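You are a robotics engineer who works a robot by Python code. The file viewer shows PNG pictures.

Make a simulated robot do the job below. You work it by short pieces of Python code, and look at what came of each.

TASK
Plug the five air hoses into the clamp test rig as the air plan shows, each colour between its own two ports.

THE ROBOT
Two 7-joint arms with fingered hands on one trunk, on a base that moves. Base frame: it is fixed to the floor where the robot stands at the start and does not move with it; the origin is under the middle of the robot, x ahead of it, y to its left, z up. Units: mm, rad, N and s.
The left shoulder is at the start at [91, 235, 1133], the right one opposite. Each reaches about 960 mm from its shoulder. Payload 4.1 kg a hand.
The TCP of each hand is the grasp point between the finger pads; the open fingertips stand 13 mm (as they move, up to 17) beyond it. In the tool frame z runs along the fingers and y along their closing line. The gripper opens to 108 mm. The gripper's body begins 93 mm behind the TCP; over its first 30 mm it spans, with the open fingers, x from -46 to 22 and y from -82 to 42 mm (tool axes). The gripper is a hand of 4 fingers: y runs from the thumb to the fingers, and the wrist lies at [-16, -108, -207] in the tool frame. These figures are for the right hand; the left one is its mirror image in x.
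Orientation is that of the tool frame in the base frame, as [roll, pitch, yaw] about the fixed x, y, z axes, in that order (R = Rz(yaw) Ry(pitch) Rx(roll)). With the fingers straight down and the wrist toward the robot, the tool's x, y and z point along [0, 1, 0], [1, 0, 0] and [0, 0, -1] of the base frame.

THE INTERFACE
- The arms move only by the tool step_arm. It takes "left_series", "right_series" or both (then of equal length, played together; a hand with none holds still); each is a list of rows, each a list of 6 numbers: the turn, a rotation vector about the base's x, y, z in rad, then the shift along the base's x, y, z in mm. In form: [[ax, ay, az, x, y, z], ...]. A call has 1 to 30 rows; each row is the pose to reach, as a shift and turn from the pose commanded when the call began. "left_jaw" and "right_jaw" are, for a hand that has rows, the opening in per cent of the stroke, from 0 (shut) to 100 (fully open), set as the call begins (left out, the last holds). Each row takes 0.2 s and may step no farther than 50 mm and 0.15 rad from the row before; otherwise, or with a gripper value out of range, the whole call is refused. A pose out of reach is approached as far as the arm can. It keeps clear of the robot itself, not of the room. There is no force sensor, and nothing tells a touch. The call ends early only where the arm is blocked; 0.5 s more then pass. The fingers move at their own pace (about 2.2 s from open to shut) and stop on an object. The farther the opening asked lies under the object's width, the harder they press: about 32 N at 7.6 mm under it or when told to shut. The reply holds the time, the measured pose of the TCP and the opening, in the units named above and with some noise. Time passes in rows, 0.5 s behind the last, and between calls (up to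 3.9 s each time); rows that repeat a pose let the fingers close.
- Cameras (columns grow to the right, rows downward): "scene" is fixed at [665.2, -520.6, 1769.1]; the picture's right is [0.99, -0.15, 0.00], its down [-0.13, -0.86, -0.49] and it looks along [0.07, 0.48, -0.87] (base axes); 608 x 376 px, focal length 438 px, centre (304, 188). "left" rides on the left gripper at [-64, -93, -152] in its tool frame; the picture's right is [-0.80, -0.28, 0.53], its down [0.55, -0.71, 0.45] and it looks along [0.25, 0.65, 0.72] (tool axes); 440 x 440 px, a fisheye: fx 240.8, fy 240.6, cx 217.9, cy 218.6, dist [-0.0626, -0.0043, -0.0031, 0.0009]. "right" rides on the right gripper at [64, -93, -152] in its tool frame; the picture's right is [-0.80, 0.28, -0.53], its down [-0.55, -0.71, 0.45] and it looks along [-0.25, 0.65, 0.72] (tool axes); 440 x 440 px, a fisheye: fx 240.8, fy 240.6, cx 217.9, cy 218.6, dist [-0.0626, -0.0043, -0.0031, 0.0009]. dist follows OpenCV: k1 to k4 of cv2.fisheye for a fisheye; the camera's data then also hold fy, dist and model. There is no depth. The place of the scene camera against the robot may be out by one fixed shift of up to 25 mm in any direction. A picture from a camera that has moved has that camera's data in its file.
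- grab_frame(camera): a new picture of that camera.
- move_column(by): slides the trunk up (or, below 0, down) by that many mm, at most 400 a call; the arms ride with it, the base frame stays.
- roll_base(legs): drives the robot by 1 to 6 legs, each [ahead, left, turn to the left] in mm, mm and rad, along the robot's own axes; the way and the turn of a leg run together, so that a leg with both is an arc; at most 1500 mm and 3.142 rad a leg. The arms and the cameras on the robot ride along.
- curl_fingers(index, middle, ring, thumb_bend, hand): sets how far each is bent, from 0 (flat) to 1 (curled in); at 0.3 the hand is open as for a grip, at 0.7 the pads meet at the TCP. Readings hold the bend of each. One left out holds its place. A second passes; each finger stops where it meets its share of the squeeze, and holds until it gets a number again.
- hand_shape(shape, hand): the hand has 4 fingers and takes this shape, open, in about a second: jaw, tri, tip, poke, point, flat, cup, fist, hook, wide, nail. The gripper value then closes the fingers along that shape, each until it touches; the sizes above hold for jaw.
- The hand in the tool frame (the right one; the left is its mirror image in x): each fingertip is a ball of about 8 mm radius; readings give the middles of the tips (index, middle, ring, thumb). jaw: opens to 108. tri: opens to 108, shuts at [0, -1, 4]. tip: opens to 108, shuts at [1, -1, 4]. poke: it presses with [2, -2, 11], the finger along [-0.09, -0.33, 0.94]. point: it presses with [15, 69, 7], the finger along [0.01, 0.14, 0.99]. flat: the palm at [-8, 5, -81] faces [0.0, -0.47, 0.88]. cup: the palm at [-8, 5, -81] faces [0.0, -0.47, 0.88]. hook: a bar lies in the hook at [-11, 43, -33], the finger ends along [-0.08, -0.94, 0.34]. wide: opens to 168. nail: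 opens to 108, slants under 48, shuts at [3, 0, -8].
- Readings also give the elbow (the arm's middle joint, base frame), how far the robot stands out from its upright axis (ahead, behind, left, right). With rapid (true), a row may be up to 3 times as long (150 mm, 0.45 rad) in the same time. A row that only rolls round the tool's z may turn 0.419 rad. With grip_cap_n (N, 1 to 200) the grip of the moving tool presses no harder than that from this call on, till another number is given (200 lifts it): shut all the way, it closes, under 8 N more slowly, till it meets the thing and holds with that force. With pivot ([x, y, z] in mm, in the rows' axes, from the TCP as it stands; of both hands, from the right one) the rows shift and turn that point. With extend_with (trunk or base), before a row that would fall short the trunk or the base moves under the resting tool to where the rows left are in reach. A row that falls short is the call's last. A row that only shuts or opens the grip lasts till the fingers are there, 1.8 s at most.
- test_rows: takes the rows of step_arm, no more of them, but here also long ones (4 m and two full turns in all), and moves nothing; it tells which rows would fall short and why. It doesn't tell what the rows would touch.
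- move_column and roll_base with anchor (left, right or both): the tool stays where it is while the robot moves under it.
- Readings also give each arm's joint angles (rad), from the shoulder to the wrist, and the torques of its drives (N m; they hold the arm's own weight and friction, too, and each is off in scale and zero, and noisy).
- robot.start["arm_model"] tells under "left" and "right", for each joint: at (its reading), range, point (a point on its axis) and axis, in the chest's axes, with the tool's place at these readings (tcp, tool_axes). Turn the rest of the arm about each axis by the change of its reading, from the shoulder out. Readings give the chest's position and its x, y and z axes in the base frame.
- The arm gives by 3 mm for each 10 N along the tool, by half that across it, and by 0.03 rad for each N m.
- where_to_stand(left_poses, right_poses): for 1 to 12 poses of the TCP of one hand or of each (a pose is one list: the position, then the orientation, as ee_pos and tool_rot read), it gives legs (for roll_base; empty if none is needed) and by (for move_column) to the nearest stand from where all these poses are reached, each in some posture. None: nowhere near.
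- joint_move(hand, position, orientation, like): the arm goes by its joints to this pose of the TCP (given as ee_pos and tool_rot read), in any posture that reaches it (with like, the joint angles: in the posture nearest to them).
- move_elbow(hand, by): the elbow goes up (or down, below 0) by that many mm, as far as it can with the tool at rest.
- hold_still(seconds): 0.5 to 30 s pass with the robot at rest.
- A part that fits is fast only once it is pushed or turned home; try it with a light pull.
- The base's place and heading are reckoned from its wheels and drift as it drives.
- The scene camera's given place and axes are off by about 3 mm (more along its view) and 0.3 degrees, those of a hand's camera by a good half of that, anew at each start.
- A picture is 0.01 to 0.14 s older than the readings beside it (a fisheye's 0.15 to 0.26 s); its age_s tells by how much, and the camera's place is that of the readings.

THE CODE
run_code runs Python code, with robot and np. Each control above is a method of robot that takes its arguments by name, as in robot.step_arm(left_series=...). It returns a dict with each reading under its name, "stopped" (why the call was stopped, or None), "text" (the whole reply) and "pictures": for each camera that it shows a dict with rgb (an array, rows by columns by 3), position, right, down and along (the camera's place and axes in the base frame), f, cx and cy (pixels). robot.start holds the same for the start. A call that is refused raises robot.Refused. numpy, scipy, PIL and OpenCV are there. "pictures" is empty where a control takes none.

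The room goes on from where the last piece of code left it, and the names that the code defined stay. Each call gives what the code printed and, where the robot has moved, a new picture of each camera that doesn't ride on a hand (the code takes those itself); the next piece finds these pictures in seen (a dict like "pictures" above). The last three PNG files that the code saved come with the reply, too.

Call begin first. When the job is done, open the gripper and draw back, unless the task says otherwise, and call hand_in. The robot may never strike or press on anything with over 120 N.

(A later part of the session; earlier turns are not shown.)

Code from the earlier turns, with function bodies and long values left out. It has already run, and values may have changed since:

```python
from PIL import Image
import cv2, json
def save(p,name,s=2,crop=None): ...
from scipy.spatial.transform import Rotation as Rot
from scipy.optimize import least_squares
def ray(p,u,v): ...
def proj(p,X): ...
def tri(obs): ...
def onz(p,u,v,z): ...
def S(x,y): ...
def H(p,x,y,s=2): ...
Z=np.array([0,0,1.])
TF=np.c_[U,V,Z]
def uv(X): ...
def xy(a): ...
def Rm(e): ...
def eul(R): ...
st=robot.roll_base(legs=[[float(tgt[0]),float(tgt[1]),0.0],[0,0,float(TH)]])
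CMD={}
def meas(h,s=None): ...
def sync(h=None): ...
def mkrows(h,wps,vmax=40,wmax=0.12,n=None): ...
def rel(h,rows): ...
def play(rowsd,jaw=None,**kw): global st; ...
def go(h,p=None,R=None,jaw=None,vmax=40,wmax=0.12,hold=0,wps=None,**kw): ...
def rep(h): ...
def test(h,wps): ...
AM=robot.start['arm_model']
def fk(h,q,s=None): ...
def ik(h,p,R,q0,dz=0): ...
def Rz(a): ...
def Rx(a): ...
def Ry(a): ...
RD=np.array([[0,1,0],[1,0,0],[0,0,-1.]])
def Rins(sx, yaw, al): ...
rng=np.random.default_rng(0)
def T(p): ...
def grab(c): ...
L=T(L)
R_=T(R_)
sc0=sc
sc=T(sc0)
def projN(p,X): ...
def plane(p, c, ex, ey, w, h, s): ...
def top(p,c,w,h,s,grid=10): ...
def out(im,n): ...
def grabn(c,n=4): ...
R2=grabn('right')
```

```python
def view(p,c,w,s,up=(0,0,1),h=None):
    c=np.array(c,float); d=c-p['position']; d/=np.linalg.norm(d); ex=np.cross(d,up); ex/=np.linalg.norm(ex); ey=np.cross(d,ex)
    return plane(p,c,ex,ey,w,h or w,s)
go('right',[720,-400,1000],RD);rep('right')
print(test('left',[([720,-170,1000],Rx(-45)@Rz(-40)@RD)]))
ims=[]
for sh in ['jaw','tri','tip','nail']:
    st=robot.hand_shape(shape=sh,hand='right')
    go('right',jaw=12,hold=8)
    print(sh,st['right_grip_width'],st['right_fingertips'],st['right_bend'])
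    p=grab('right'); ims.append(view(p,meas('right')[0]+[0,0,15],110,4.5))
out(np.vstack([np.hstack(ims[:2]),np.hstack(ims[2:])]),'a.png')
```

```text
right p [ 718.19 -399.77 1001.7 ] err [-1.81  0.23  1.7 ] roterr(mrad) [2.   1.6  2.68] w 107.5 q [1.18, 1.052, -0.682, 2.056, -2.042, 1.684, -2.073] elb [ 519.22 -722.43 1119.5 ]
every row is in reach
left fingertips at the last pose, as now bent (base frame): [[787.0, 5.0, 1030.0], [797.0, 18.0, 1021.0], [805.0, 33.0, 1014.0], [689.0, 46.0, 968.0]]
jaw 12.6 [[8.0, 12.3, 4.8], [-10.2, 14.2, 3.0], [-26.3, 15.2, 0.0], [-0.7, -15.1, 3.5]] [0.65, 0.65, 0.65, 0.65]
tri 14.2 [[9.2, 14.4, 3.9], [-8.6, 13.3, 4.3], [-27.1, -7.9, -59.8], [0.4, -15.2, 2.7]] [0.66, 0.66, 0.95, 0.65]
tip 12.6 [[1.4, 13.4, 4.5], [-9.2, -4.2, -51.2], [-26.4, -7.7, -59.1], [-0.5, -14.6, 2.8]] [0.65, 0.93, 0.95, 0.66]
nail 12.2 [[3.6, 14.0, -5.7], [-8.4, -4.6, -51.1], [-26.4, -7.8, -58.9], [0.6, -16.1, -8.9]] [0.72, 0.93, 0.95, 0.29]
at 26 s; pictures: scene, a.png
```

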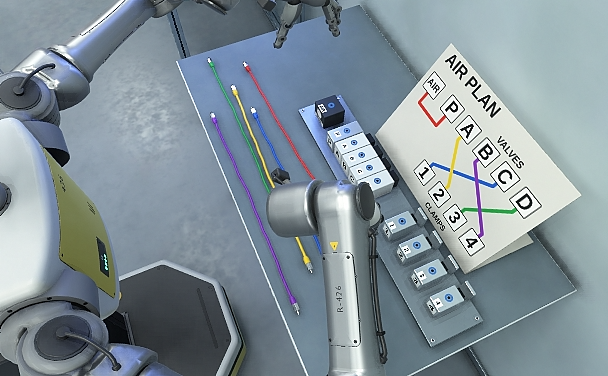

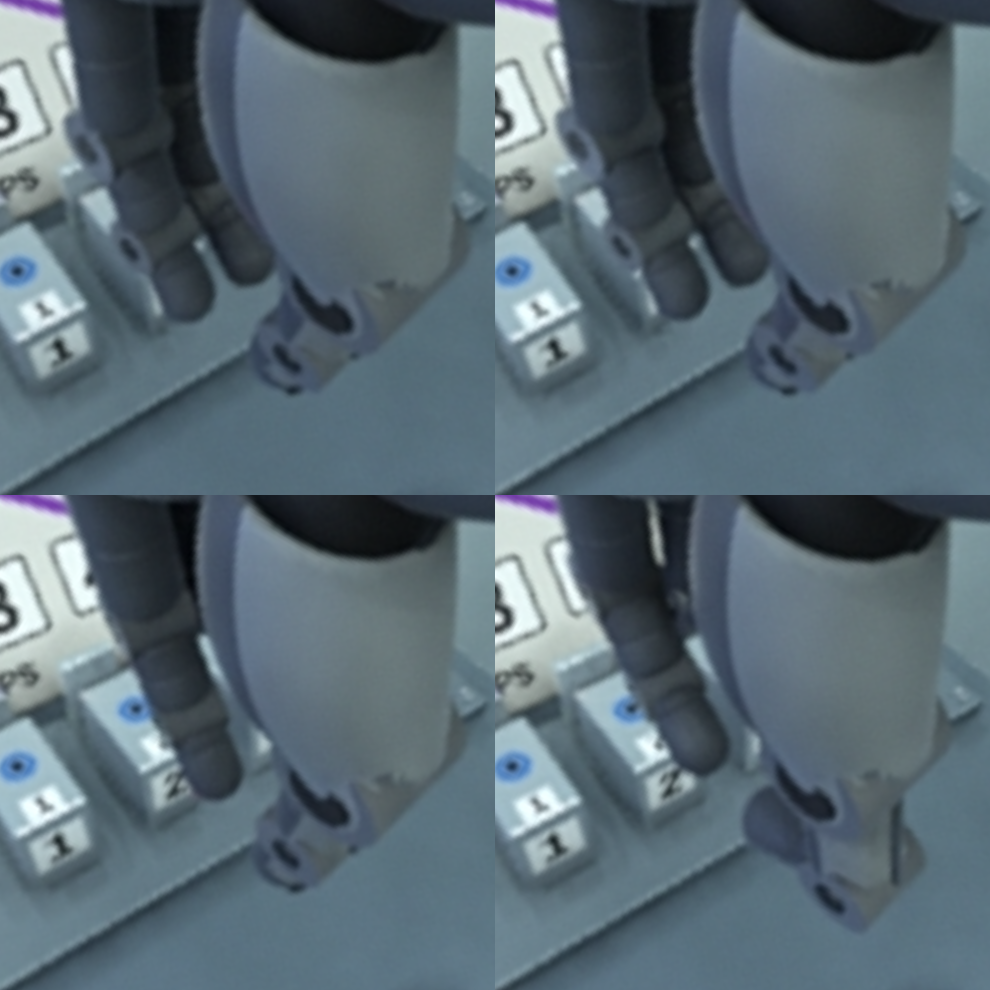

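```python
st=robot.hand_shape(shape='tri',hand='right')
go('right',jaw=12,hold=8)
RI=Rins(1,20,15)
print(test('right',[([780,-300,1000],RI)]))
print(test('right',[([780,-300,1000],RI),([875,-260,885],RI),([875,-20,885],RI)]))
```

```text
right hand would fall short: row 1 (row 1: joint 5, 7 at its end (1 is at the shoulder); short by 8.0 mm and 0.157 rad; another posture of the arm reaches the last pose; with extend_with the robot looks for a place from which the rows are in reach)
right fingertips at the last pose, as now bent (base frame): [[824.0, -69.0, 992.0], [827.0, -66.0, 1009.0], [794.0, -118.0, 1043.0], [842.0, -92.0, 1001.0]]
right hand would fall short: row 1, 2, 3 (row 1: joint 5, 7 at its end (1 is at the shoulder); short by 8.0 mm and 0.157 rad; another posture of the arm reaches the last pose; with extend_with the robot looks for a place from which the rows are in reach)
right fingertips at the last pose, as now bent (base frame): [[840.0, 226.0, 877.0], [844.0, 229.0, 894.0], [810.0, 178.0, 928.0], [858.0, 203.0, 886.0]]
at 31 s; pictures: scene
```

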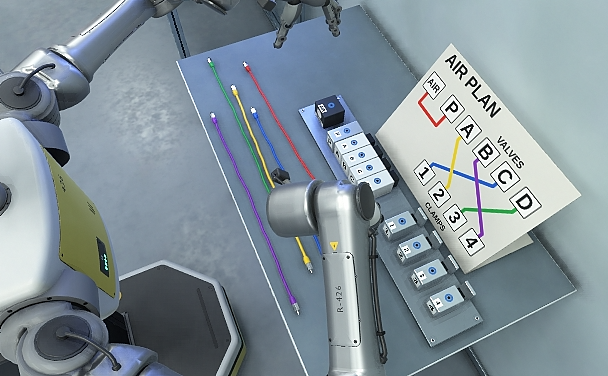

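```python
for i in range(6):
    st=robot.hold_still(seconds=0.5); print(st['right_ee_pos'],st['right_tool_rot'],st['left_ee_pos'],st['robot x, y, heading'],st['chest position'],robot.grab_frame(camera='right')['pictures']['right']['position'])
go('right',[680,-560,1120],RD);rep('right')
q=np.array(st['right_joint angles']); q2=q.copy(); q2[4]+=np.pi;q2[5]*=-1;q2[6]+=np.pi
print(fk('right',q2)[:2])
for t in np.linspace(0,1,9):
    print(fk('right',q+(q2-q)*t)[0])
```

```text
[798.8, -193.3, 1001.7] [-3.14, -0.002, 1.844] [778.9, 189.3, 1123.6] [206.6, -171.0, 0.254] [213.8, -169.8, 1115.9] [ 692.4 -155.2 1152.9]
[798.8, -193.3, 1001.7] [-3.14, -0.002, 1.844] [778.9, 189.3, 1123.6] [206.6, -171.0, 0.254] [213.8, -169.8, 1115.9] [ 692.4 -155.2 1152.9]
[798.8, -193.3, 1001.8] [-3.14, -0.002, 1.844] [778.9, 189.3, 1123.6] [206.6, -171.0, 0.254] [213.8, -169.8, 1115.9] [ 692.4 -155.2 1152.9]
[798.8, -193.3, 1001.7] [-3.14, -0.002, 1.844] [778.9, 189.3, 1123.6] [206.6, -171.0, 0.254] [213.8, -169.8, 1115.9] [ 692.4 -155.2 1152.9]
[798.8, -193.3, 1001.8] [-3.14, -0.002, 1.844] [778.9, 189.3, 1123.6] [206.6, -171.0, 0.254] [213.8, -169.8, 1115.9] [ 692.4 -155.2 1152.9]
[798.8, -193.3, 1001.7] [-3.14, -0.002, 1.844] [778.9, 189.3, 1123.6] [206.6, -171.0, 0.254] [213.8, -169.8, 1115.9] [ 692.4 -155.2 1152.9]
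right p [ 678.15 -561.34 1119.5 ] err [-1.85 -1.34 -0.5 ] roterr(mrad) [2.   1.6  2.68] w 11.6 q [1.045, 1.506, -0.386, 1.943, -1.667, 1.583, -2.466] elb [ 375.14 -811.26 1186.1 ]
(array([ 738.12, -662.96, 1172.83]), array([[-0.,  1.,  0.],
       [ 1.,  0., -0.],
       [-0.,  0., -1.]]))
[ 673.17 -561.37 1123.42]
[ 653.94 -434.74 1200.91]
[ 631.36 -377.89 1338.67]
[ 645.11 -413.92 1476.64]
[ 704.35 -513.26 1546.4 ]
[ 779.58 -617.4  1516.01]
[ 825.12 -678.96 1407.16]
[ 810.87 -686.87 1275.15]
[ 738.12 -662.96 1172.83]
at 36 s; pictures: scene
```

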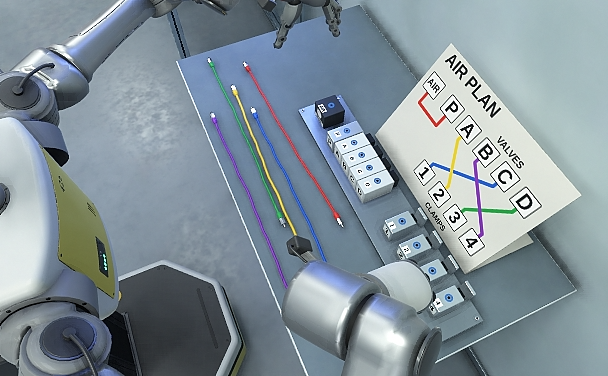

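```python
SG={'right':1,'left':-1}
def Rg(h,psi,al):
    t=Rz(psi)@[1,0,0]; a=np.radians(al); z=np.sin(a)*t-np.cos(a)*Z; x=SG[h]*(np.cos(a)*t+np.sin(a)*Z)
    return np.c_[x,np.cross(z,x),z]
def RI_(h,yaw,al): return Rins(SG[h],yaw,al)
def iks(h,p,R,n=12,dz=0):
    res=[];rg=np.array(AM[h]['range'])
    for t in range(n):
        q,e,m=ik(h,np.array(p,float),R,rng.uniform(rg[:,0],rg[:,1]),dz)
        if e<2 and not any(np.abs(q-r[1]).max()<0.3 for r in res): res.append((round(float(m),2),q,fk(h,q)[2][3]+[0,0,dz]))
    res.sort(key=lambda x:-x[0]); return res
for nm,p,R in [('grasp',[750,-250,805],Rg('right',90,35)),('grasp',[650,-150,805],Rg('right',90,35)),('ins',[875,-250,885],RI_('right',0,35)),('ins',[875,-250,885],RI_('right',25,35)),('ins',[875,-100,885],RI_('right',25,35))]:
    print(nm,p)
    for r in iks('right',p,R): print('   ',r)
```

```text
grasp [750, -250, 805]
    (0.47, array([ 1.09,  0.9 , -1.24,  1.87, -2.4 ,  0.75, -1.48]), array([ 536.3 , -687.4 , 1049.14]))
    (0.45, array([ 1.14,  0.93, -1.62,  2.06,  0.21, -0.74,  2.24]), array([ 535.31, -691.02, 1056.23]))
    (0.44, array([ 0.44,  0.39, -0.61,  2.08,  0.41, -1.28,  1.17]), array([ 414.44, -578.19,  804.95]))
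    (0.43, array([ 0.79,  0.81, -1.17,  2.09,  0.39, -0.94,  1.78]), array([ 490.02, -686.05,  948.09]))
grasp [650, -150, 805]
    (0.31, array([ 0.32,  0.15, -0.82,  2.2 ,  0.07, -1.46,  1.24]), array([ 365.95, -487.56,  761.95]))
    (0.29, array([ 0.57,  0.44, -1.08,  2.22,  0.14, -1.35,  1.67]), array([ 450.44, -578.23,  828.59]))
    (0.28, array([ 0.93,  0.64, -1.46,  2.24,  0.14, -1.21,  2.14]), array([ 536.02, -620.26,  946.83]))
    (0.21, array([ 1.06,  0.66, -1.21,  2.11, -2.65,  1.15, -1.22]), array([ 563.69, -614.9 ,  996.27]))
    (0.19, array([ 1.32,  0.67, -1.49,  2.12, -2.67,  1.06, -0.91]), array([ 597.43, -591.14, 1082.34]))
ins [875, -250, 885]
    (0.65, array([ 1.11,  0.81, -1.34,  1.87,  0.3 , -0.58, -0.03]), array([ 553.35, -656.78, 1033.07]))
    (0.64, array([ 0.95,  0.7 , -0.81,  1.63, -2.22,  0.7 ,  2.24]), array([ 541.85, -640.35,  978.73]))
    (0.62, array([ 0.89,  0.68, -1.01,  1.89,  0.47, -0.75, -0.43]), array([ 530.06, -637.42,  953.63]))
    (0.58, array([ 0.76,  0.5 , -0.49,  1.63, -2.28,  0.9 ,  1.97]), array([ 514.49, -597.2 ,  899.19]))
    (0.09, array([ 1.65,  0.81, -1.75,  1.73, -2.77,  0.38, -2.77]), array([ 589.22, -604.14, 1208.03]))
    (0.06, array([ 2.03,  0.53, -2.34,  1.86,  2.81,  0.61, -1.61]), array([ 588.11, -475.82, 1309.74]))
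ins [875, -250, 885]
    (1.11, array([ 1.02,  0.78, -1.07,  1.4 , -1.11,  0.56,  1.09]), array([ 545.81, -656.04, 1010.15]))
    (1.04, array([ 1.21,  0.86, -1.45,  1.47, -0.6 ,  0.33,  0.77]), array([ 558.66, -664.04, 1073.8 ]))
    (0.88, array([ 0.77,  0.48, -0.42,  1.37, -1.68,  1.02,  1.19]), array([ 518.21, -588.87,  898.79]))
    (0.74, array([ 0.7 ,  0.38, -0.37,  1.77,  1.15, -1.16, -1.55]), array([ 502.26, -559.78,  866.72]))
    (0.71, array([ 1.1 ,  0.85, -1.15,  1.8 ,  1.46, -0.44, -1.31]), array([ 546.78, -671.27, 1043.79]))
    (0.06, array([ 1.71,  0.81, -1.92,  1.51, -2.74, -0.27, -2.95]), array([ 587.46, -598.92, 1226.15]))
ins [875, -100, 885]
    (0.93, array([ 1.4 ,  0.57, -1.64,  1.35, -0.52,  0.14,  0.88]), array([ 612.81, -547.8 , 1095.51]))
    (0.9, array([ 1.39,  0.59, -1.58,  1.61,  0.78, -0.17, -0.44]), array([ 610.46, -555.76, 1093.17]))
    (0.87, array([ 1.44,  0.59, -1.7 ,  1.55,  0.44, -0.06, -0.05]), array([ 613.27, -550.76, 1108.89]))
    (0.53, array([ 1.83,  0.48, -2.04,  1.63,  2.23,  0.24, -1.43]), array([ 613.86, -471.24, 1238.63]))
    (0.13, array([ 1.77,  0.5 , -1.89,  1.36, -2.68, -0.13, -2.87]), array([ 617.75, -482.41, 1218.42]))
at 36 s; pictures: none, as the robot has not moved
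```

```python
def jmove(h,p,R,like,do=True):
    global st
    q=np.array(st[h+'_joint angles']); q2,e,m=ik(h,np.array(p,float),R,np.array(like,float))
    print('ik',q2,e,m); path=np.array([fk(h,q+(q2-q)*t)[0] for t in np.linspace(0,1,11)]); print('path min',path.min(0),'max',path.max(0))
    if do:
        try:
            st=robot.joint_move(hand=h,position=[float(x) for x in xy(p)],orientation=[float(x) for x in eul(TF@R)],like=[float(x) for x in q2])
        except robot.Refused as ex:
            print('refused',ex); return False
        print(st['stopped']); CMD[h]=(np.array(p,float),R); rep(h); return True
jmove('right',[700,-560,1200],Rg('right',90,50),[1.1,1.1,-1.2,2.0,0.5,-0.9,1.8])
```

```text
ik [ 0.54  1.63  0.04  2.    2.06 -1.01  0.95] 0.016293773563726667 0.5085905992431781
path min [ 597.39 -628.91 1123.42] max [ 790.56 -399.59 1513.6 ]
None
right p [ 700.52 -560.39 1199.2 ] err [ 0.52 -0.39 -0.8 ] roterr(mrad) [ 1.34 -0.38  0.22] w 11.7 q [0.62, 1.806, -0.147, 2.005, 2.246, -0.853, 0.833] elb [ 273.81 -824.15 1231.2 ]
at 41 s; pictures: scene
```

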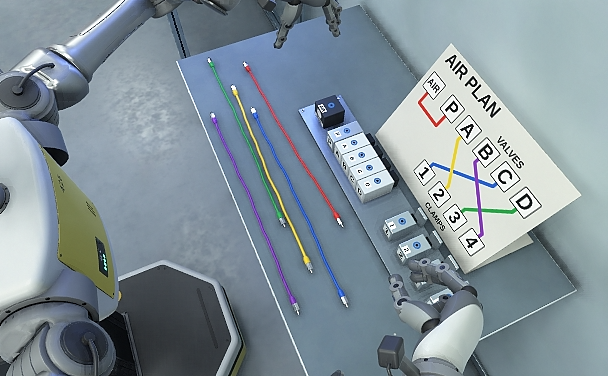

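```python
st=robot.hand_shape(shape='tip',hand='left')
st=robot.hand_shape(shape='tip',hand='right')
go('right',jaw=5,hold=8)
Rl=Rg('left',-88,35)
print(test('left',[([760,-150,1050],Rl),([760,-295,880],Rl),([760,-295,808],Rl)]))
go('left',wps=[([760,-150,1050],Rl),([760,-295,880],Rl)],jaw=35);rep('left');print(st['left_fingertips'])
L1=grabn('left');save(L1,'l.png',2)
out(top(L1,[760,-290,805],120,80,7),'a.png')
```

```text
every row is in reach
left fingertips at the last pose, as now bent (base frame): [[869.0, -65.0, 806.0], [795.0, -47.0, 845.0], [786.0, -30.0, 842.0], [751.0, -96.0, 803.0]]
left p [ 760.15 -295.59  882.  ] err [ 0.15 -0.59  2.  ] roterr(mrad) [4.84 0.66 3.43] w 38.6 q [0.817, 0.466, -0.927, 2.075, 0.401, -1.361, 1.667] elb [536.81 123.43 901.  ]
[[-0.1, 26.9, 3.8], [9.6, -3.9, -51.2], [26.9, -7.5, -59.3], [2.9, -27.1, 3.2]]
at 51 s; pictures: scene, l.png, a.png
```

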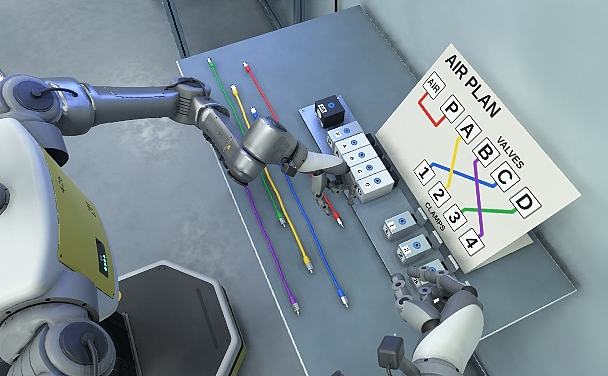

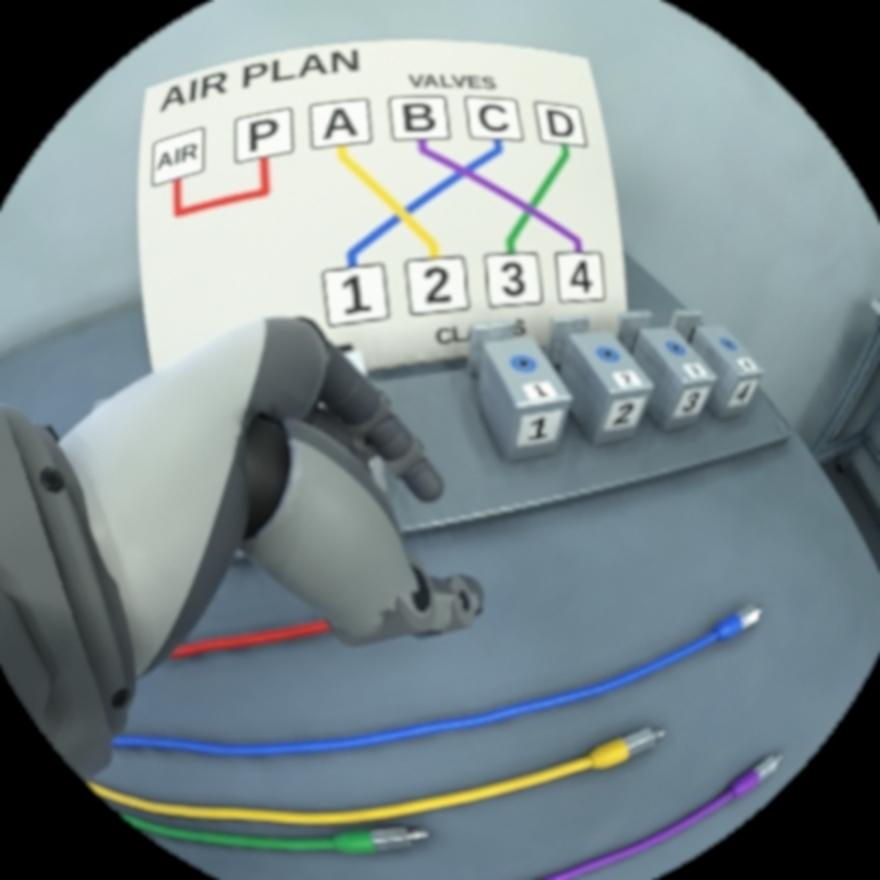

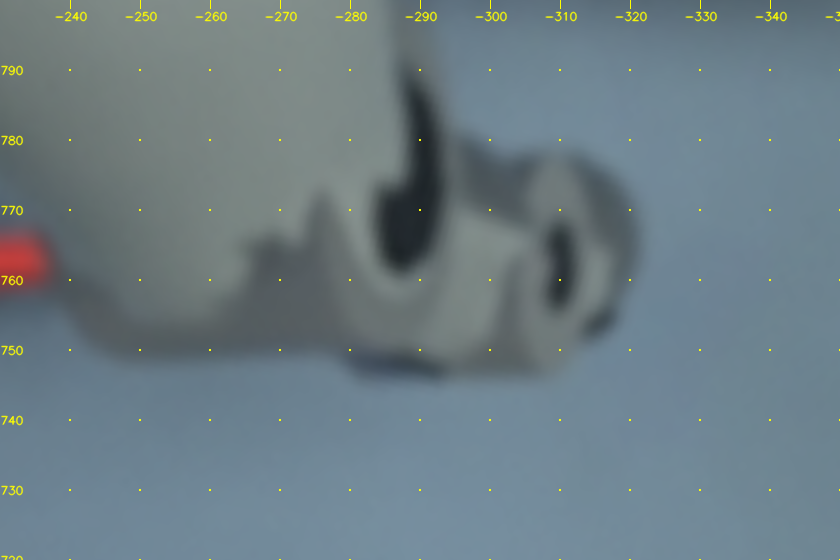

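```python
st=robot.move_elbow(hand='left',by=170);rep('left')
Ro=RI_('right',30,45)
print(test('right',[([740,-480,1000],Ro),([745,-450,920],Ro)]))
go('right',wps=[([740,-480,1000],Ro)]);rep('right')
```

```text
left p [ 760.17 -295.91  882.2 ] err [ 0.17 -0.91  2.2 ] roterr(mrad) [4.84 0.66 3.43] w 38.6 q [1.262, 0.738, -1.48, 2.096, 0.431, -1.038, 2.222] elb [ 597.52  169.48 1068.3 ]
every row is in reach
right fingertips at the last pose, as now bent (base frame): [[833.0, -226.0, 916.0], [820.0, -259.0, 962.0], [828.0, -257.0, 982.0], [849.0, -241.0, 917.0]]
right p [ 740.07 -477.65 1001.2 ] err [0.07 2.35 1.2 ] roterr(mrad) [-0.56  0.14 -3.95] w 5.6 q [0.579, 1.117, -0.106, 2.08, 1.941, -1.281, -1.504] elb [ 400.17 -786.13 1006.5 ]
at 57 s; pictures: scene
```

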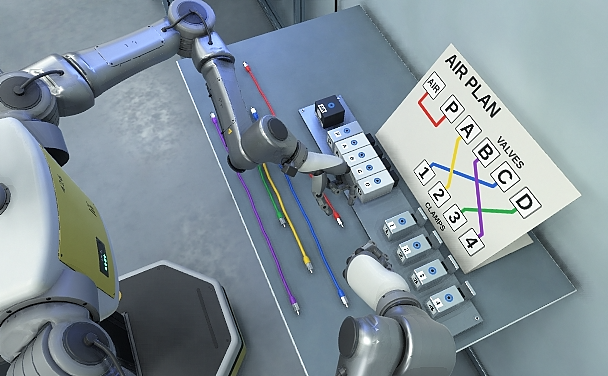

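```python
Ro=RI_('right',45,40)
print(test('right',[([775,-400,900],Ro)]))
go('right',[775,-400,900],Ro);rep('right')
R3=grabn('right');save(R3,'r.png',2);print(R3['position'])
out(top(R3,[760,-290,805],120,80,7),'a.png')
out(view(R3,[770,-295,860],200,5),'b.png')
```

```text
every row is in reach
right fingertips at the last pose, as now bent (base frame): [[845.0, -171.0, 897.0], [841.0, -209.0, 940.0], [847.0, -207.0, 959.0], [866.0, -182.0, 897.0]]
right p [ 775.38 -399.34  898.8 ] err [ 0.38  0.66 -1.2 ] roterr(mrad) [ 0.01  2.36 -3.35] w 5.6 q [0.625, 0.853, -0.293, 1.88, 1.876, -1.337, -1.873] elb [ 449.55 -718.47  937.2 ]
[ 729.4  -577.11  948.3 ]
at 58 s; pictures: scene, r.png, a.png, b.png
```

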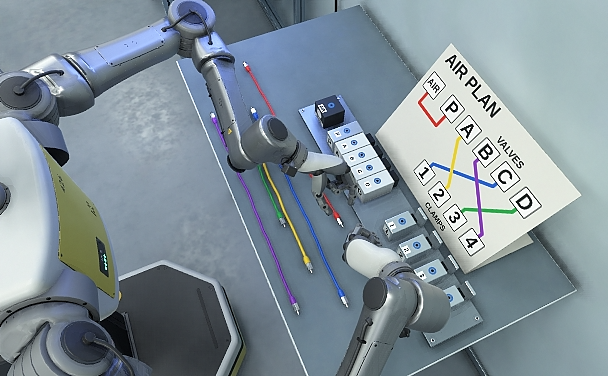

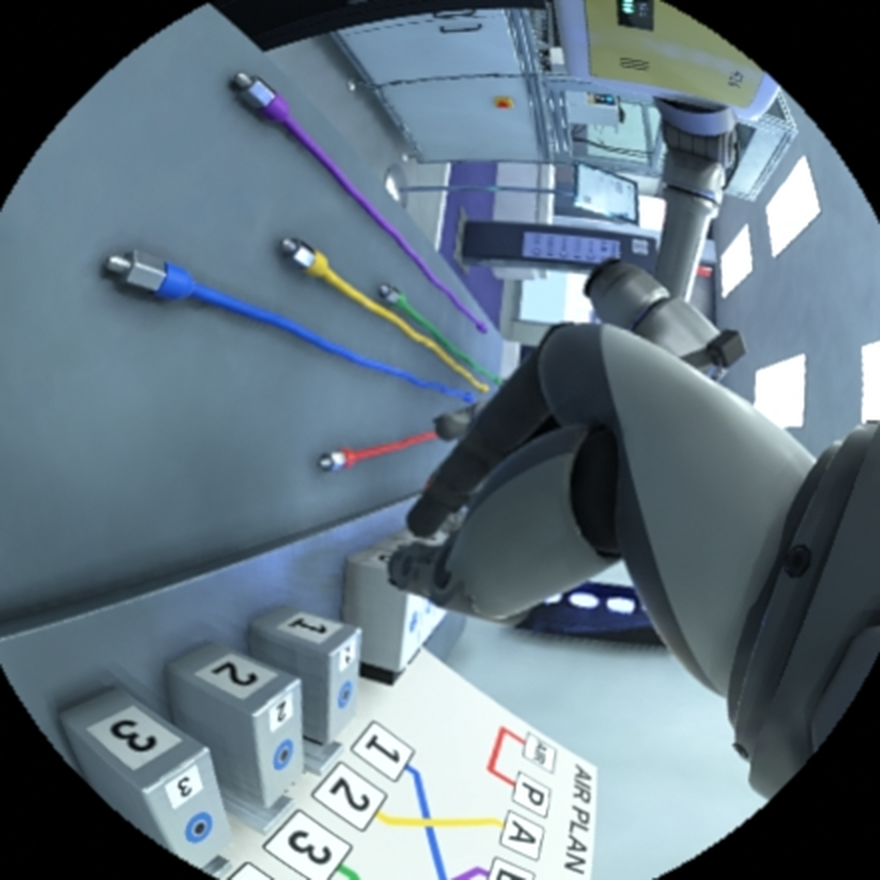

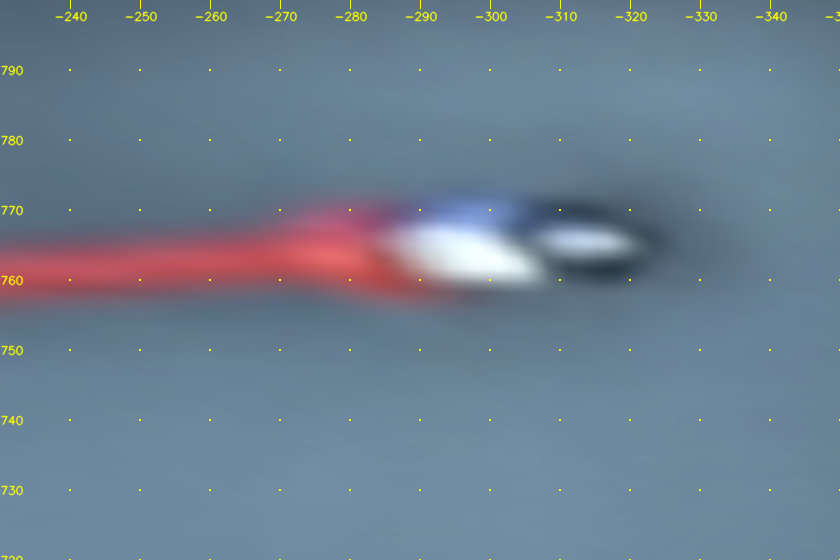

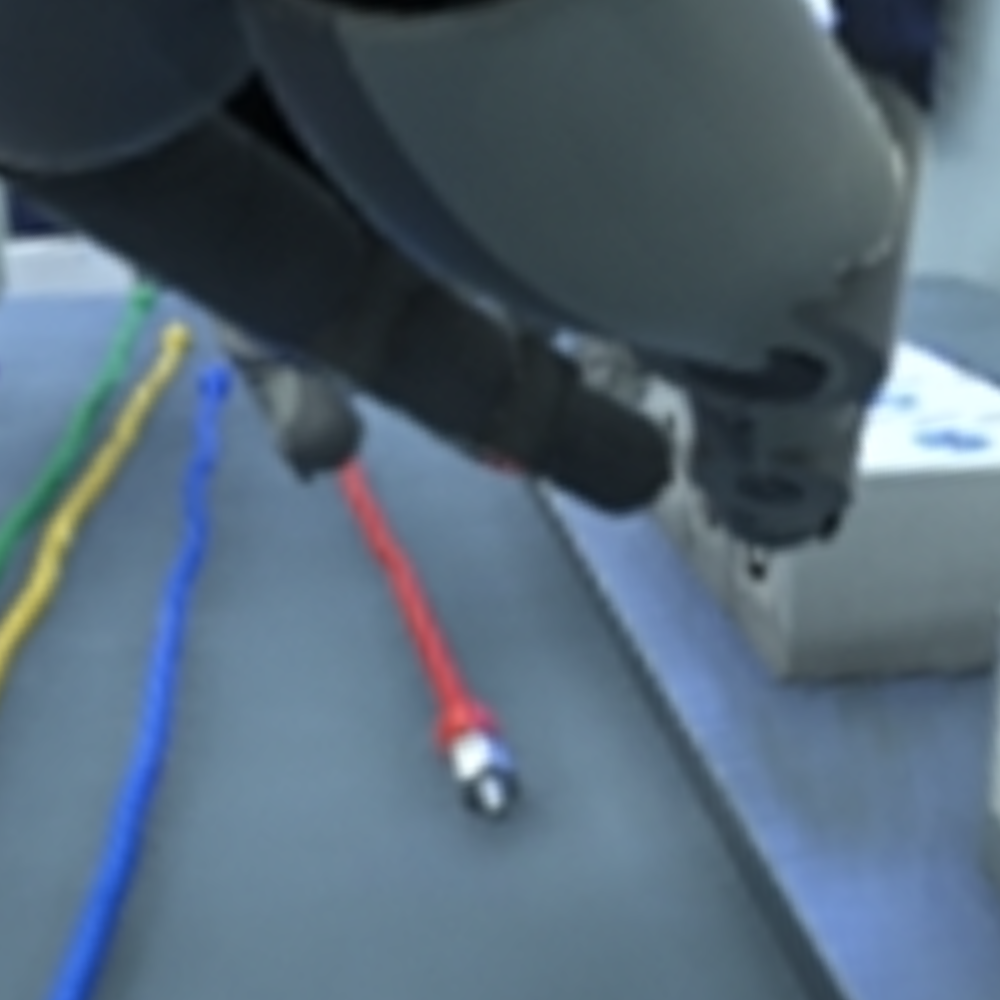

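```python
out(top(R2,[760,-290,805],120,80,7),'a.png')
def pinch(h):
    f=np.array(st[h+'_fingertips']); return (f[0]+f[3])/2
def tips(h):
    p,R=meas(h); return np.array(st[h+'_fingertips'])@R.T+p
def gopinch(h,X,R=None,**kw):
    R=CMD[h][1] if R is None else R
    return go(h,np.array(X,float)-R@pinch(h),R,**kw)
Rl=Rg('left',-86,35)
go('left',jaw=26,hold=3)
gopinch('left',[764,-287,830],Rl,vmax=20);rep('left');print(tips('left'))
R3=grabn('right');out(view(R3,[770,-295,830],160,6),'b.png')
L1=grabn('left');out(view(L1,[764,-290,810],120,6),'c.png')
```

```text
left p [ 764.17 -285.6   835.3 ] err [0.01 0.06 2.2 ] roterr(mrad) [7.52 5.15 0.67] w 28.0 q [1.168, 0.714, -1.503, 2.042, 0.326, -1.028, 2.239] elb [ 588.11  168.46 1035.  ]
[[ 785.01 -285.66  831.76]
 [ 758.23 -250.21  872.03]
 [ 753.1  -230.16  870.05]
 [ 742.98 -288.17  832.61]]
at 61 s; pictures: scene, a.png, b.png, c.png
```

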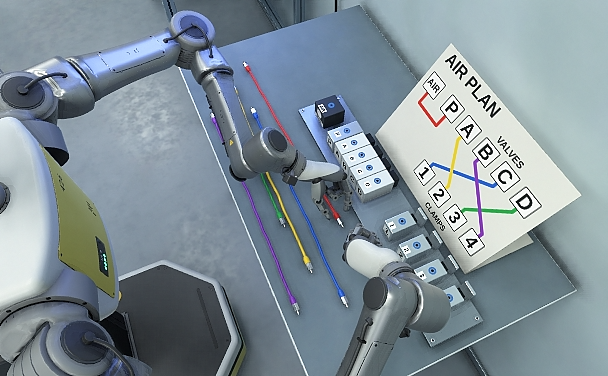

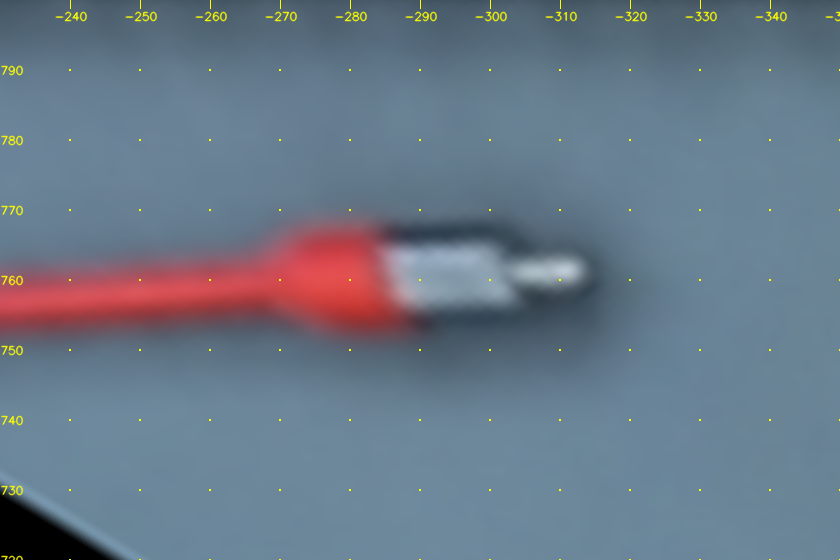

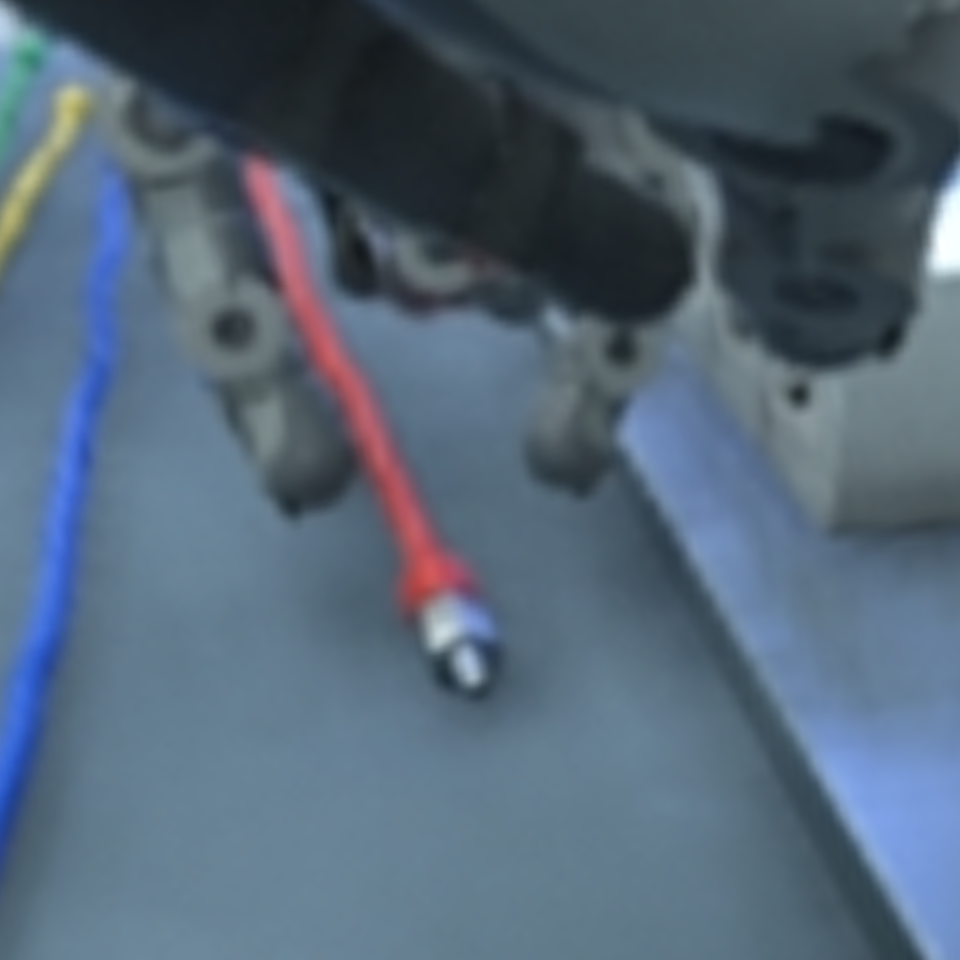

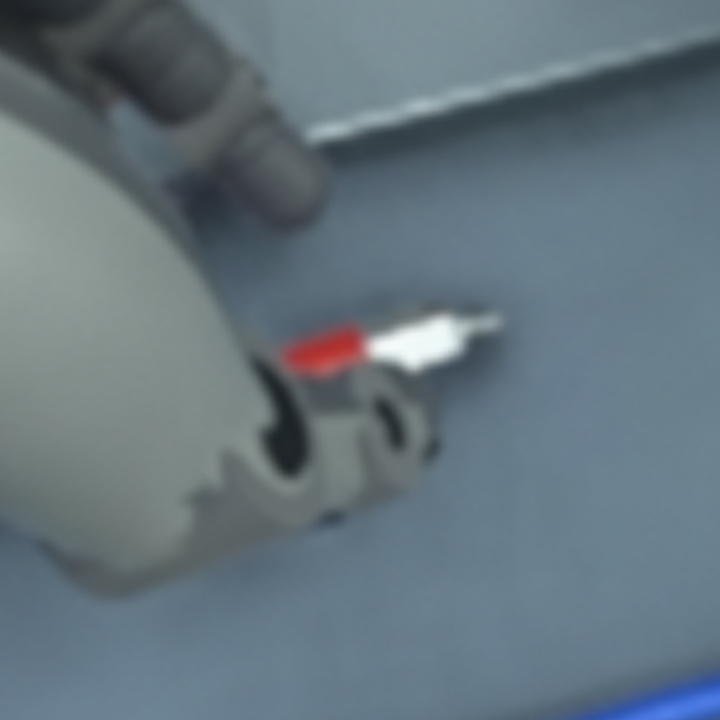

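```python
def vray(p,c,w,s,x,y,up=(0,0,1),h=None):
    c=np.array(c,float); d=c-p['position']; d/=np.linalg.norm(d); ex=np.cross(d,up); ex/=np.linalg.norm(ex); ey=np.cross(d,ex)
    X=c+ex*(x/s-w/2)+ey*(y/s-(h or w)/2); return (p,*proj(p,X))
a=vray(L1,[764,-290,810],120,6,502,320); b=vray(R3,[770,-295,830],160,6,474,680); c=(R2,*proj(R2,[761.3,-313.5,805]))
print(tri([a,b]),tri([a,c]),tri([b,c]),tri([a,b,c]))
out(top(L1,[760,-290,805],120,80,7),'a.png')
for i,(x,y) in enumerate([(308,462),(570,448)]):
    o,d=ray(*vray(R3,[770,-295,830],160,6,x,y)); t=tips('left')[3 if i==0 else 0]; print(o+d*((t-o)@d)-t)
```

```text
(array([ 766.11, -316.88,  804.46]), [0.2, 0.2]) (array([ 761.94, -315.25,  808.44]), [2.2, 2.2]) (array([ 766.1 , -308.67,  798.9 ]), [1.3, 1.3]) (array([ 764.51, -315.14,  804.59]), [2.2, 1.9, 3.5])
[-1.12 -0.11 -0.46]
[ 1.9  -0.52 -0.43]
at 61 s; pictures: a.png
```

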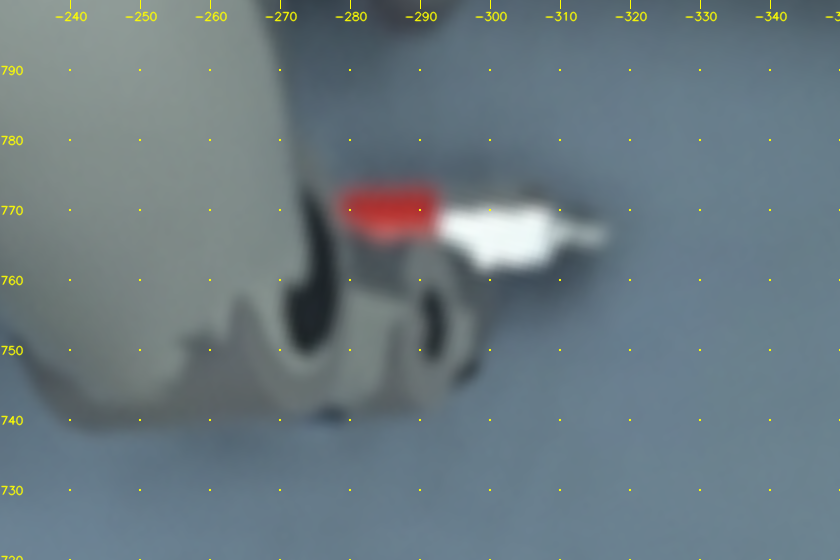

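```python
gopinch('left',[765,-286.5,813],Rl,vmax=10);rep('left')
for z in [810,808,806.5,805,803.5]:
    gopinch('left',[765,-286.5,z],Rl); p,R=meas('left'); e=p-CMD['left'][0]; print(z,e,tips('left')[[0,3],2],st['left_joint torques'])
    if e[2]>3.2: break
R3=grabn('right');out(view(R3,[765,-290,812],100,8),'b.png')
L1=grabn('left');out(view(L1,[764,-290,810],100,7),'c.png')
```

```text
left p [ 764.24 -285.73  816.7 ] err [-0.92 -0.56  0.6 ] roterr(mrad) [7.52 5.15 0.67] w 28.0 q [1.141, 0.702, -1.518, 2.012, 0.29, -1.005, 2.244] elb [ 584.08  170.41 1023.9 ]
810 [0.7  0.03 2.  ] [811.56 812.41] [15.69, 3.38, 17.63, 2.96, -1.11, 0.18, 0.32]
808 [-0.66 -0.74  2.7 ] [810.26 811.11] [13.78, 3.93, 14.58, 2.68, -0.65, 0.04, 0.1]
806.5 [-0.85 -0.68  4.  ] [810.01 810.97] [13.02, 3.45, 12.56, 2.09, -0.48, -0.37, -0.13]
at 63 s; pictures: scene, b.png, c.png
```

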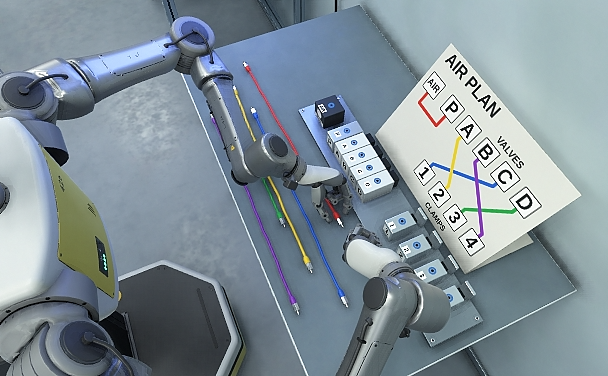

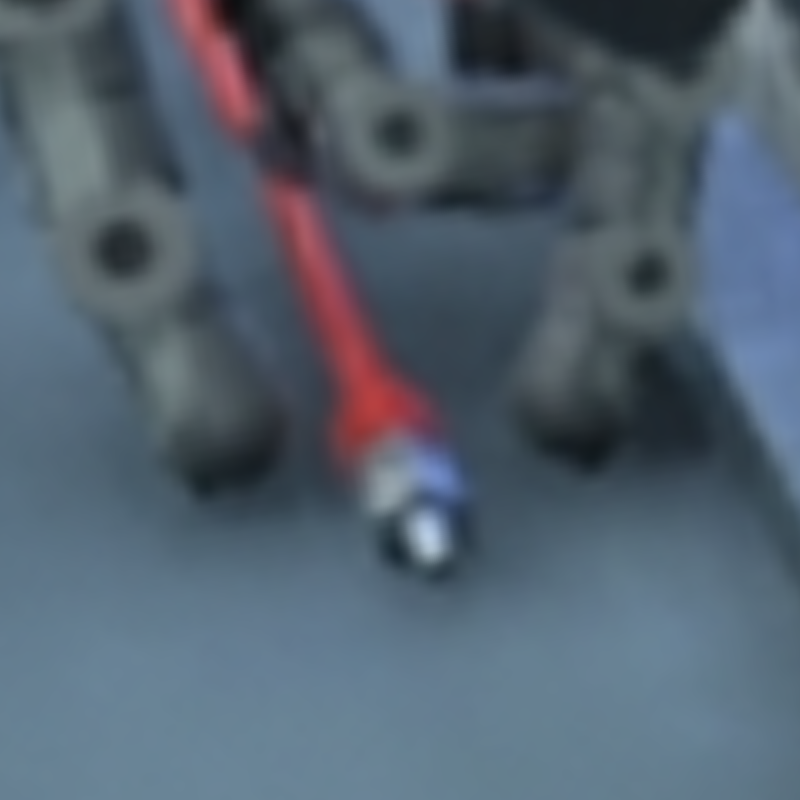

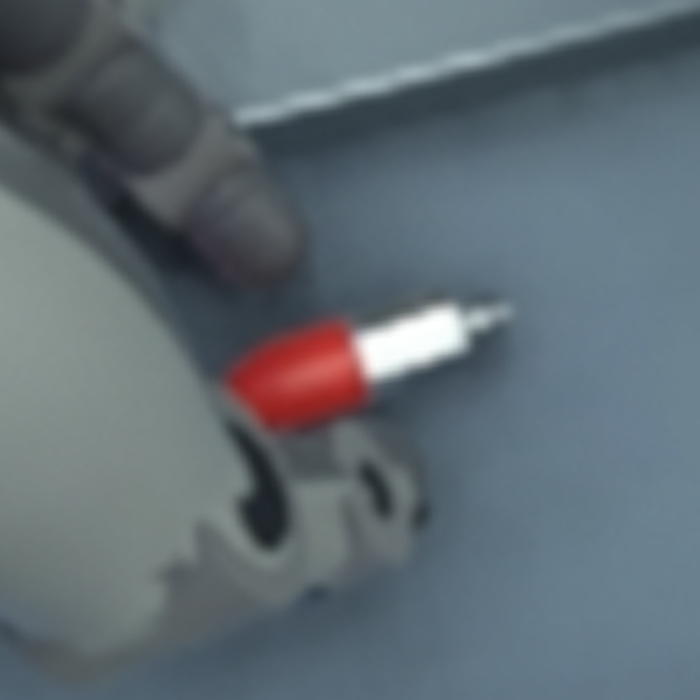

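```python
gopinch('left',[765.5,-286.5,808],Rl)
go('left',jaw=0,hold=4,grip_cap_n=15);rep('left');print(st['left_fingertips'],tips('left'))
R3=grabn('right');a=view(R3,[765,-290,812],80,7)
L1=grabn('left');b=view(L1,[764,-290,810],80,7)
go('left',CMD['left'][0]+[0,0,25],vmax=8);rep('left')
R3=grabn('right');c=view(R3,[765,-290,835],80,7)
L1=grabn('left');d=view(L1,[764,-290,835],80,7)
out(np.vstack([np.hstack([a,b]),np.hstack([c,d])]),'a.png')
```

```text
left p [ 764.58 -285.61  813.8 ] err [-1.08 -0.45  2.7 ] roterr(mrad) [-0.29  2.11  1.38] w 0.0 q [1.127, 0.7, -1.515, 2.005, 0.274, -0.997, 2.244] elb [ 582.39  172.54 1020.8 ]
[[-1.0, 7.9, 5.5], [9.0, -3.8, -56.0], [26.8, -7.1, -63.9], [0.5, -12.4, 4.3]] [[ 772.74 -289.02  809.85]
 [ 758.07 -246.48  854.51]
 [ 753.41 -227.65  850.78]
 [ 752.35 -288.55  810.02]]
left p [ 764.49 -285.17  837.3 ] err [-1.16 -0.01  1.2 ] roterr(mrad) [ 0.71  2.18 -0.62] w 0.0 q [1.176, 0.721, -1.508, 2.047, 0.325, -1.023, 2.248] elb [ 590.67  175.84 1036.1 ]
at 68 s; pictures: scene, a.png
```

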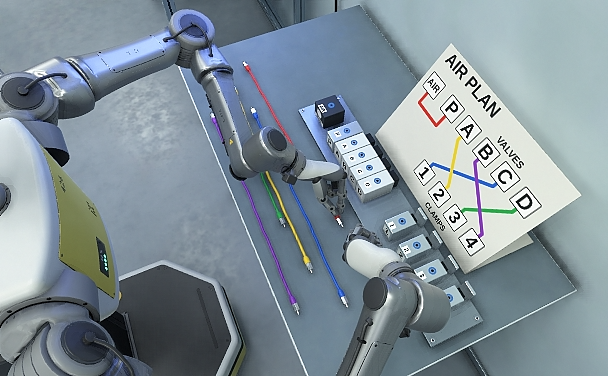

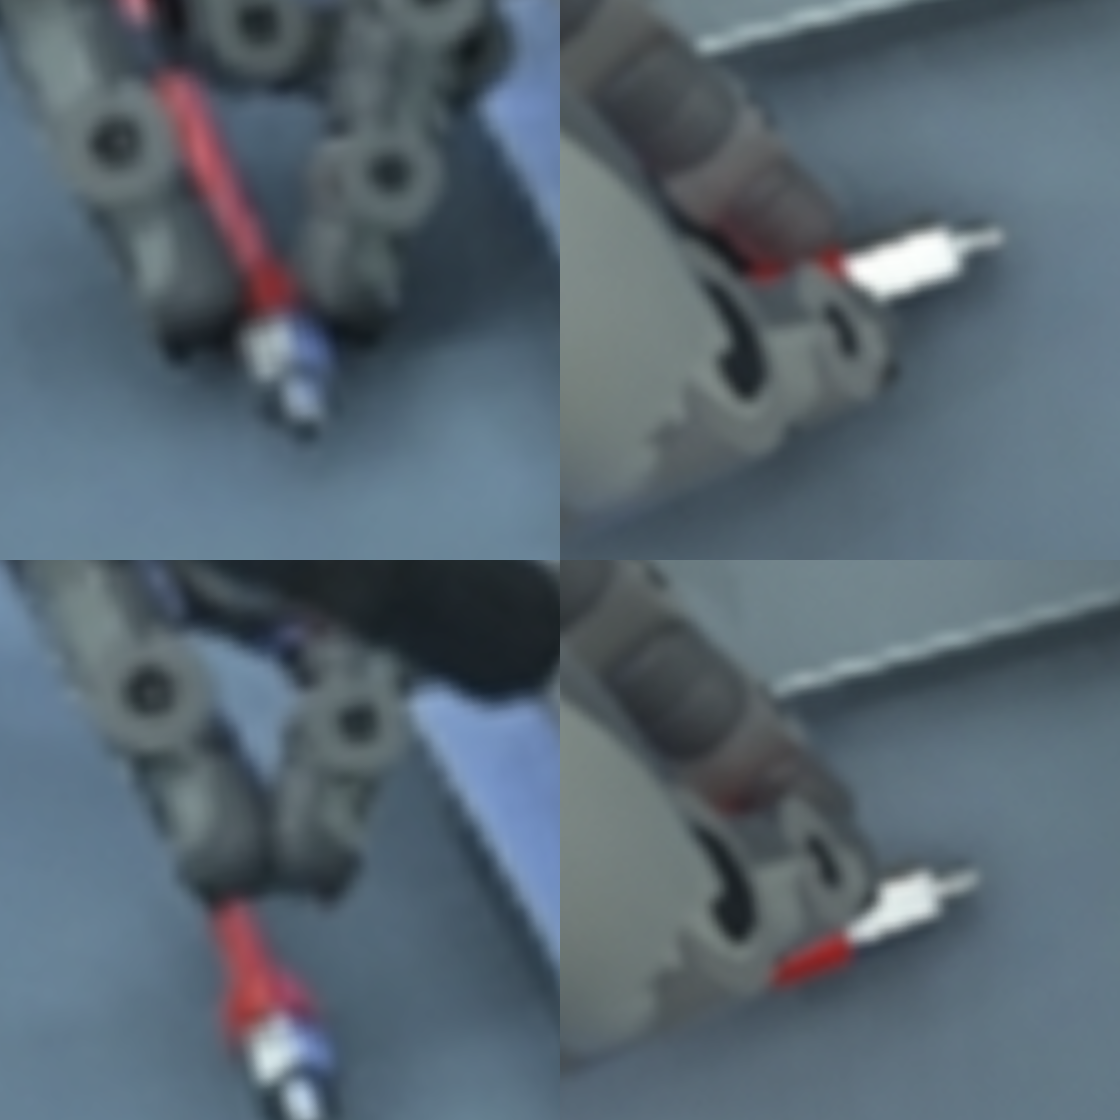

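```python
go('left',jaw=26,hold=5)
L1=grabn('left');out(top(L1,[760,-290,805],120,80,7),'b.png')
gopinch('left',[765.5,-295.5,812],Rl,vmax=10);rep('left')
for z in [810,809,808]:
    gopinch('left',[765.5,-295.5,z],Rl); p,R=meas('left'); e=p-CMD['left'][0]; print(z,e,tips('left')[[0,3],2],st['left_joint torques'])
def two(c,w=80,s=7):
    global L1,R3
    R3=grabn('right');L1=grabn('left'); return np.hstack([view(R3,c,w,s),view(L1,c,w,s)])
out(two([765,-296,810]),'a.png')
```

```text
left p [ 764.99 -294.24  816.4 ] err [-0.97 -0.74  0.71] roterr(mrad) [ 1.83  0.61 -2.48] w 26.6 q [1.143, 0.679, -1.513, 2.0, 0.286, -1.014, 2.248] elb [ 586.89  162.57 1017.5 ]
810 [-1.   -0.11  1.11] [810.25 811.98] [15.03, 2.67, 15.9, 4.34, -0.76, 0.05, 0.1]
809 [-1.13 -0.18  1.91] [810.05 811.6 ] [14.3, 2.78, 13.39, 2.99, -0.66, 0.18, 0.01]
808 [-0.56 -0.69  2.23] [809.42 811.6 ] [13.7, 3.89, 13.13, 3.28, -0.67, -0.23, -0.06]
at 73 s; pictures: scene, b.png, a.png
```

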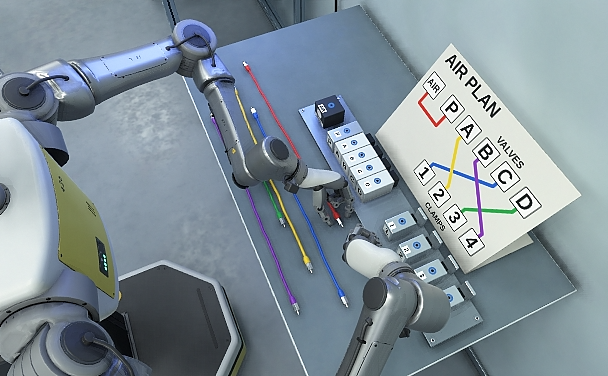

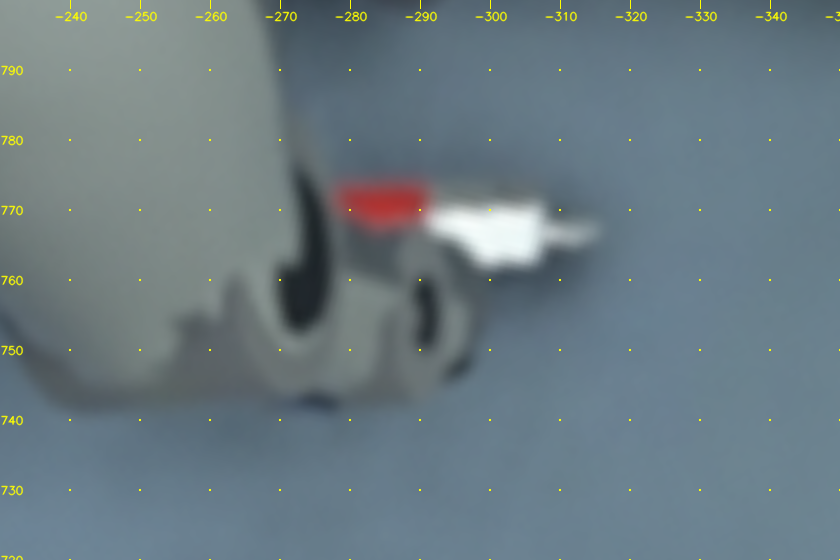

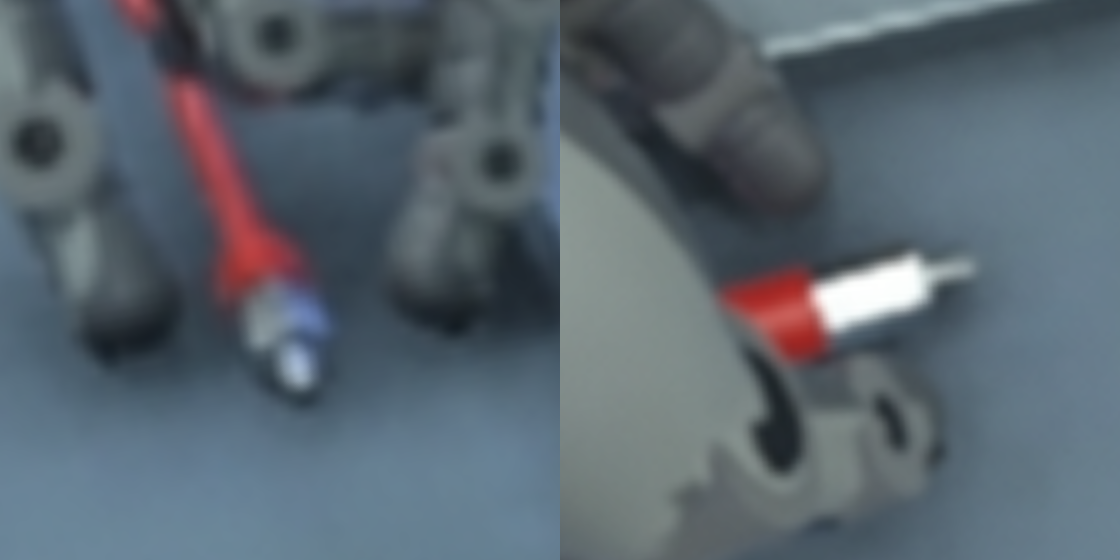

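```python
go('left',jaw=0,hold=4,grip_cap_n=15);rep('left');print(st['left_fingertips'],tips('left'))
a=two([765,-296,810])
go('left',CMD['left'][0]+[0,0,25],vmax=8);rep('left');print(st['left_fingertips'])
b=two([765,-296,830])
out(np.vstack([a,b]),'a.png')
```

```text
left p [ 765.16 -294.39  814.3 ] err [-0.36 -0.74  2.53] roterr(mrad) [-0.17  0.48 -2.48] w 1.3 q [1.134, 0.679, -1.513, 1.997, 0.281, -1.011, 2.246] elb [ 585.41  162.47 1016.6 ]
[[-2.3, 5.9, 4.6], [9.2, -4.3, -56.7], [26.7, -7.0, -62.4], [0.5, -13.7, 4.1]] [[ 771.35 -298.5   811.85]
 [ 758.19 -254.7   855.47]
 [ 754.31 -237.32  850.1 ]
 [ 751.62 -297.25  810.66]]
left p [ 764.89 -294.21  836.7 ] err [-0.63 -0.56 -0.07] roterr(mrad) [ 0.77  1.36 -0.05] w 0.0 q [1.178, 0.698, -1.503, 2.035, 0.33, -1.033, 2.246] elb [ 590.76  164.92 1033.4 ]
[[-2.0, 2.1, 3.8], [8.9, -2.9, -60.9], [26.3, -5.5, -68.3], [-0.9, -9.0, 2.1]]
at 76 s; pictures: scene, a.png
```

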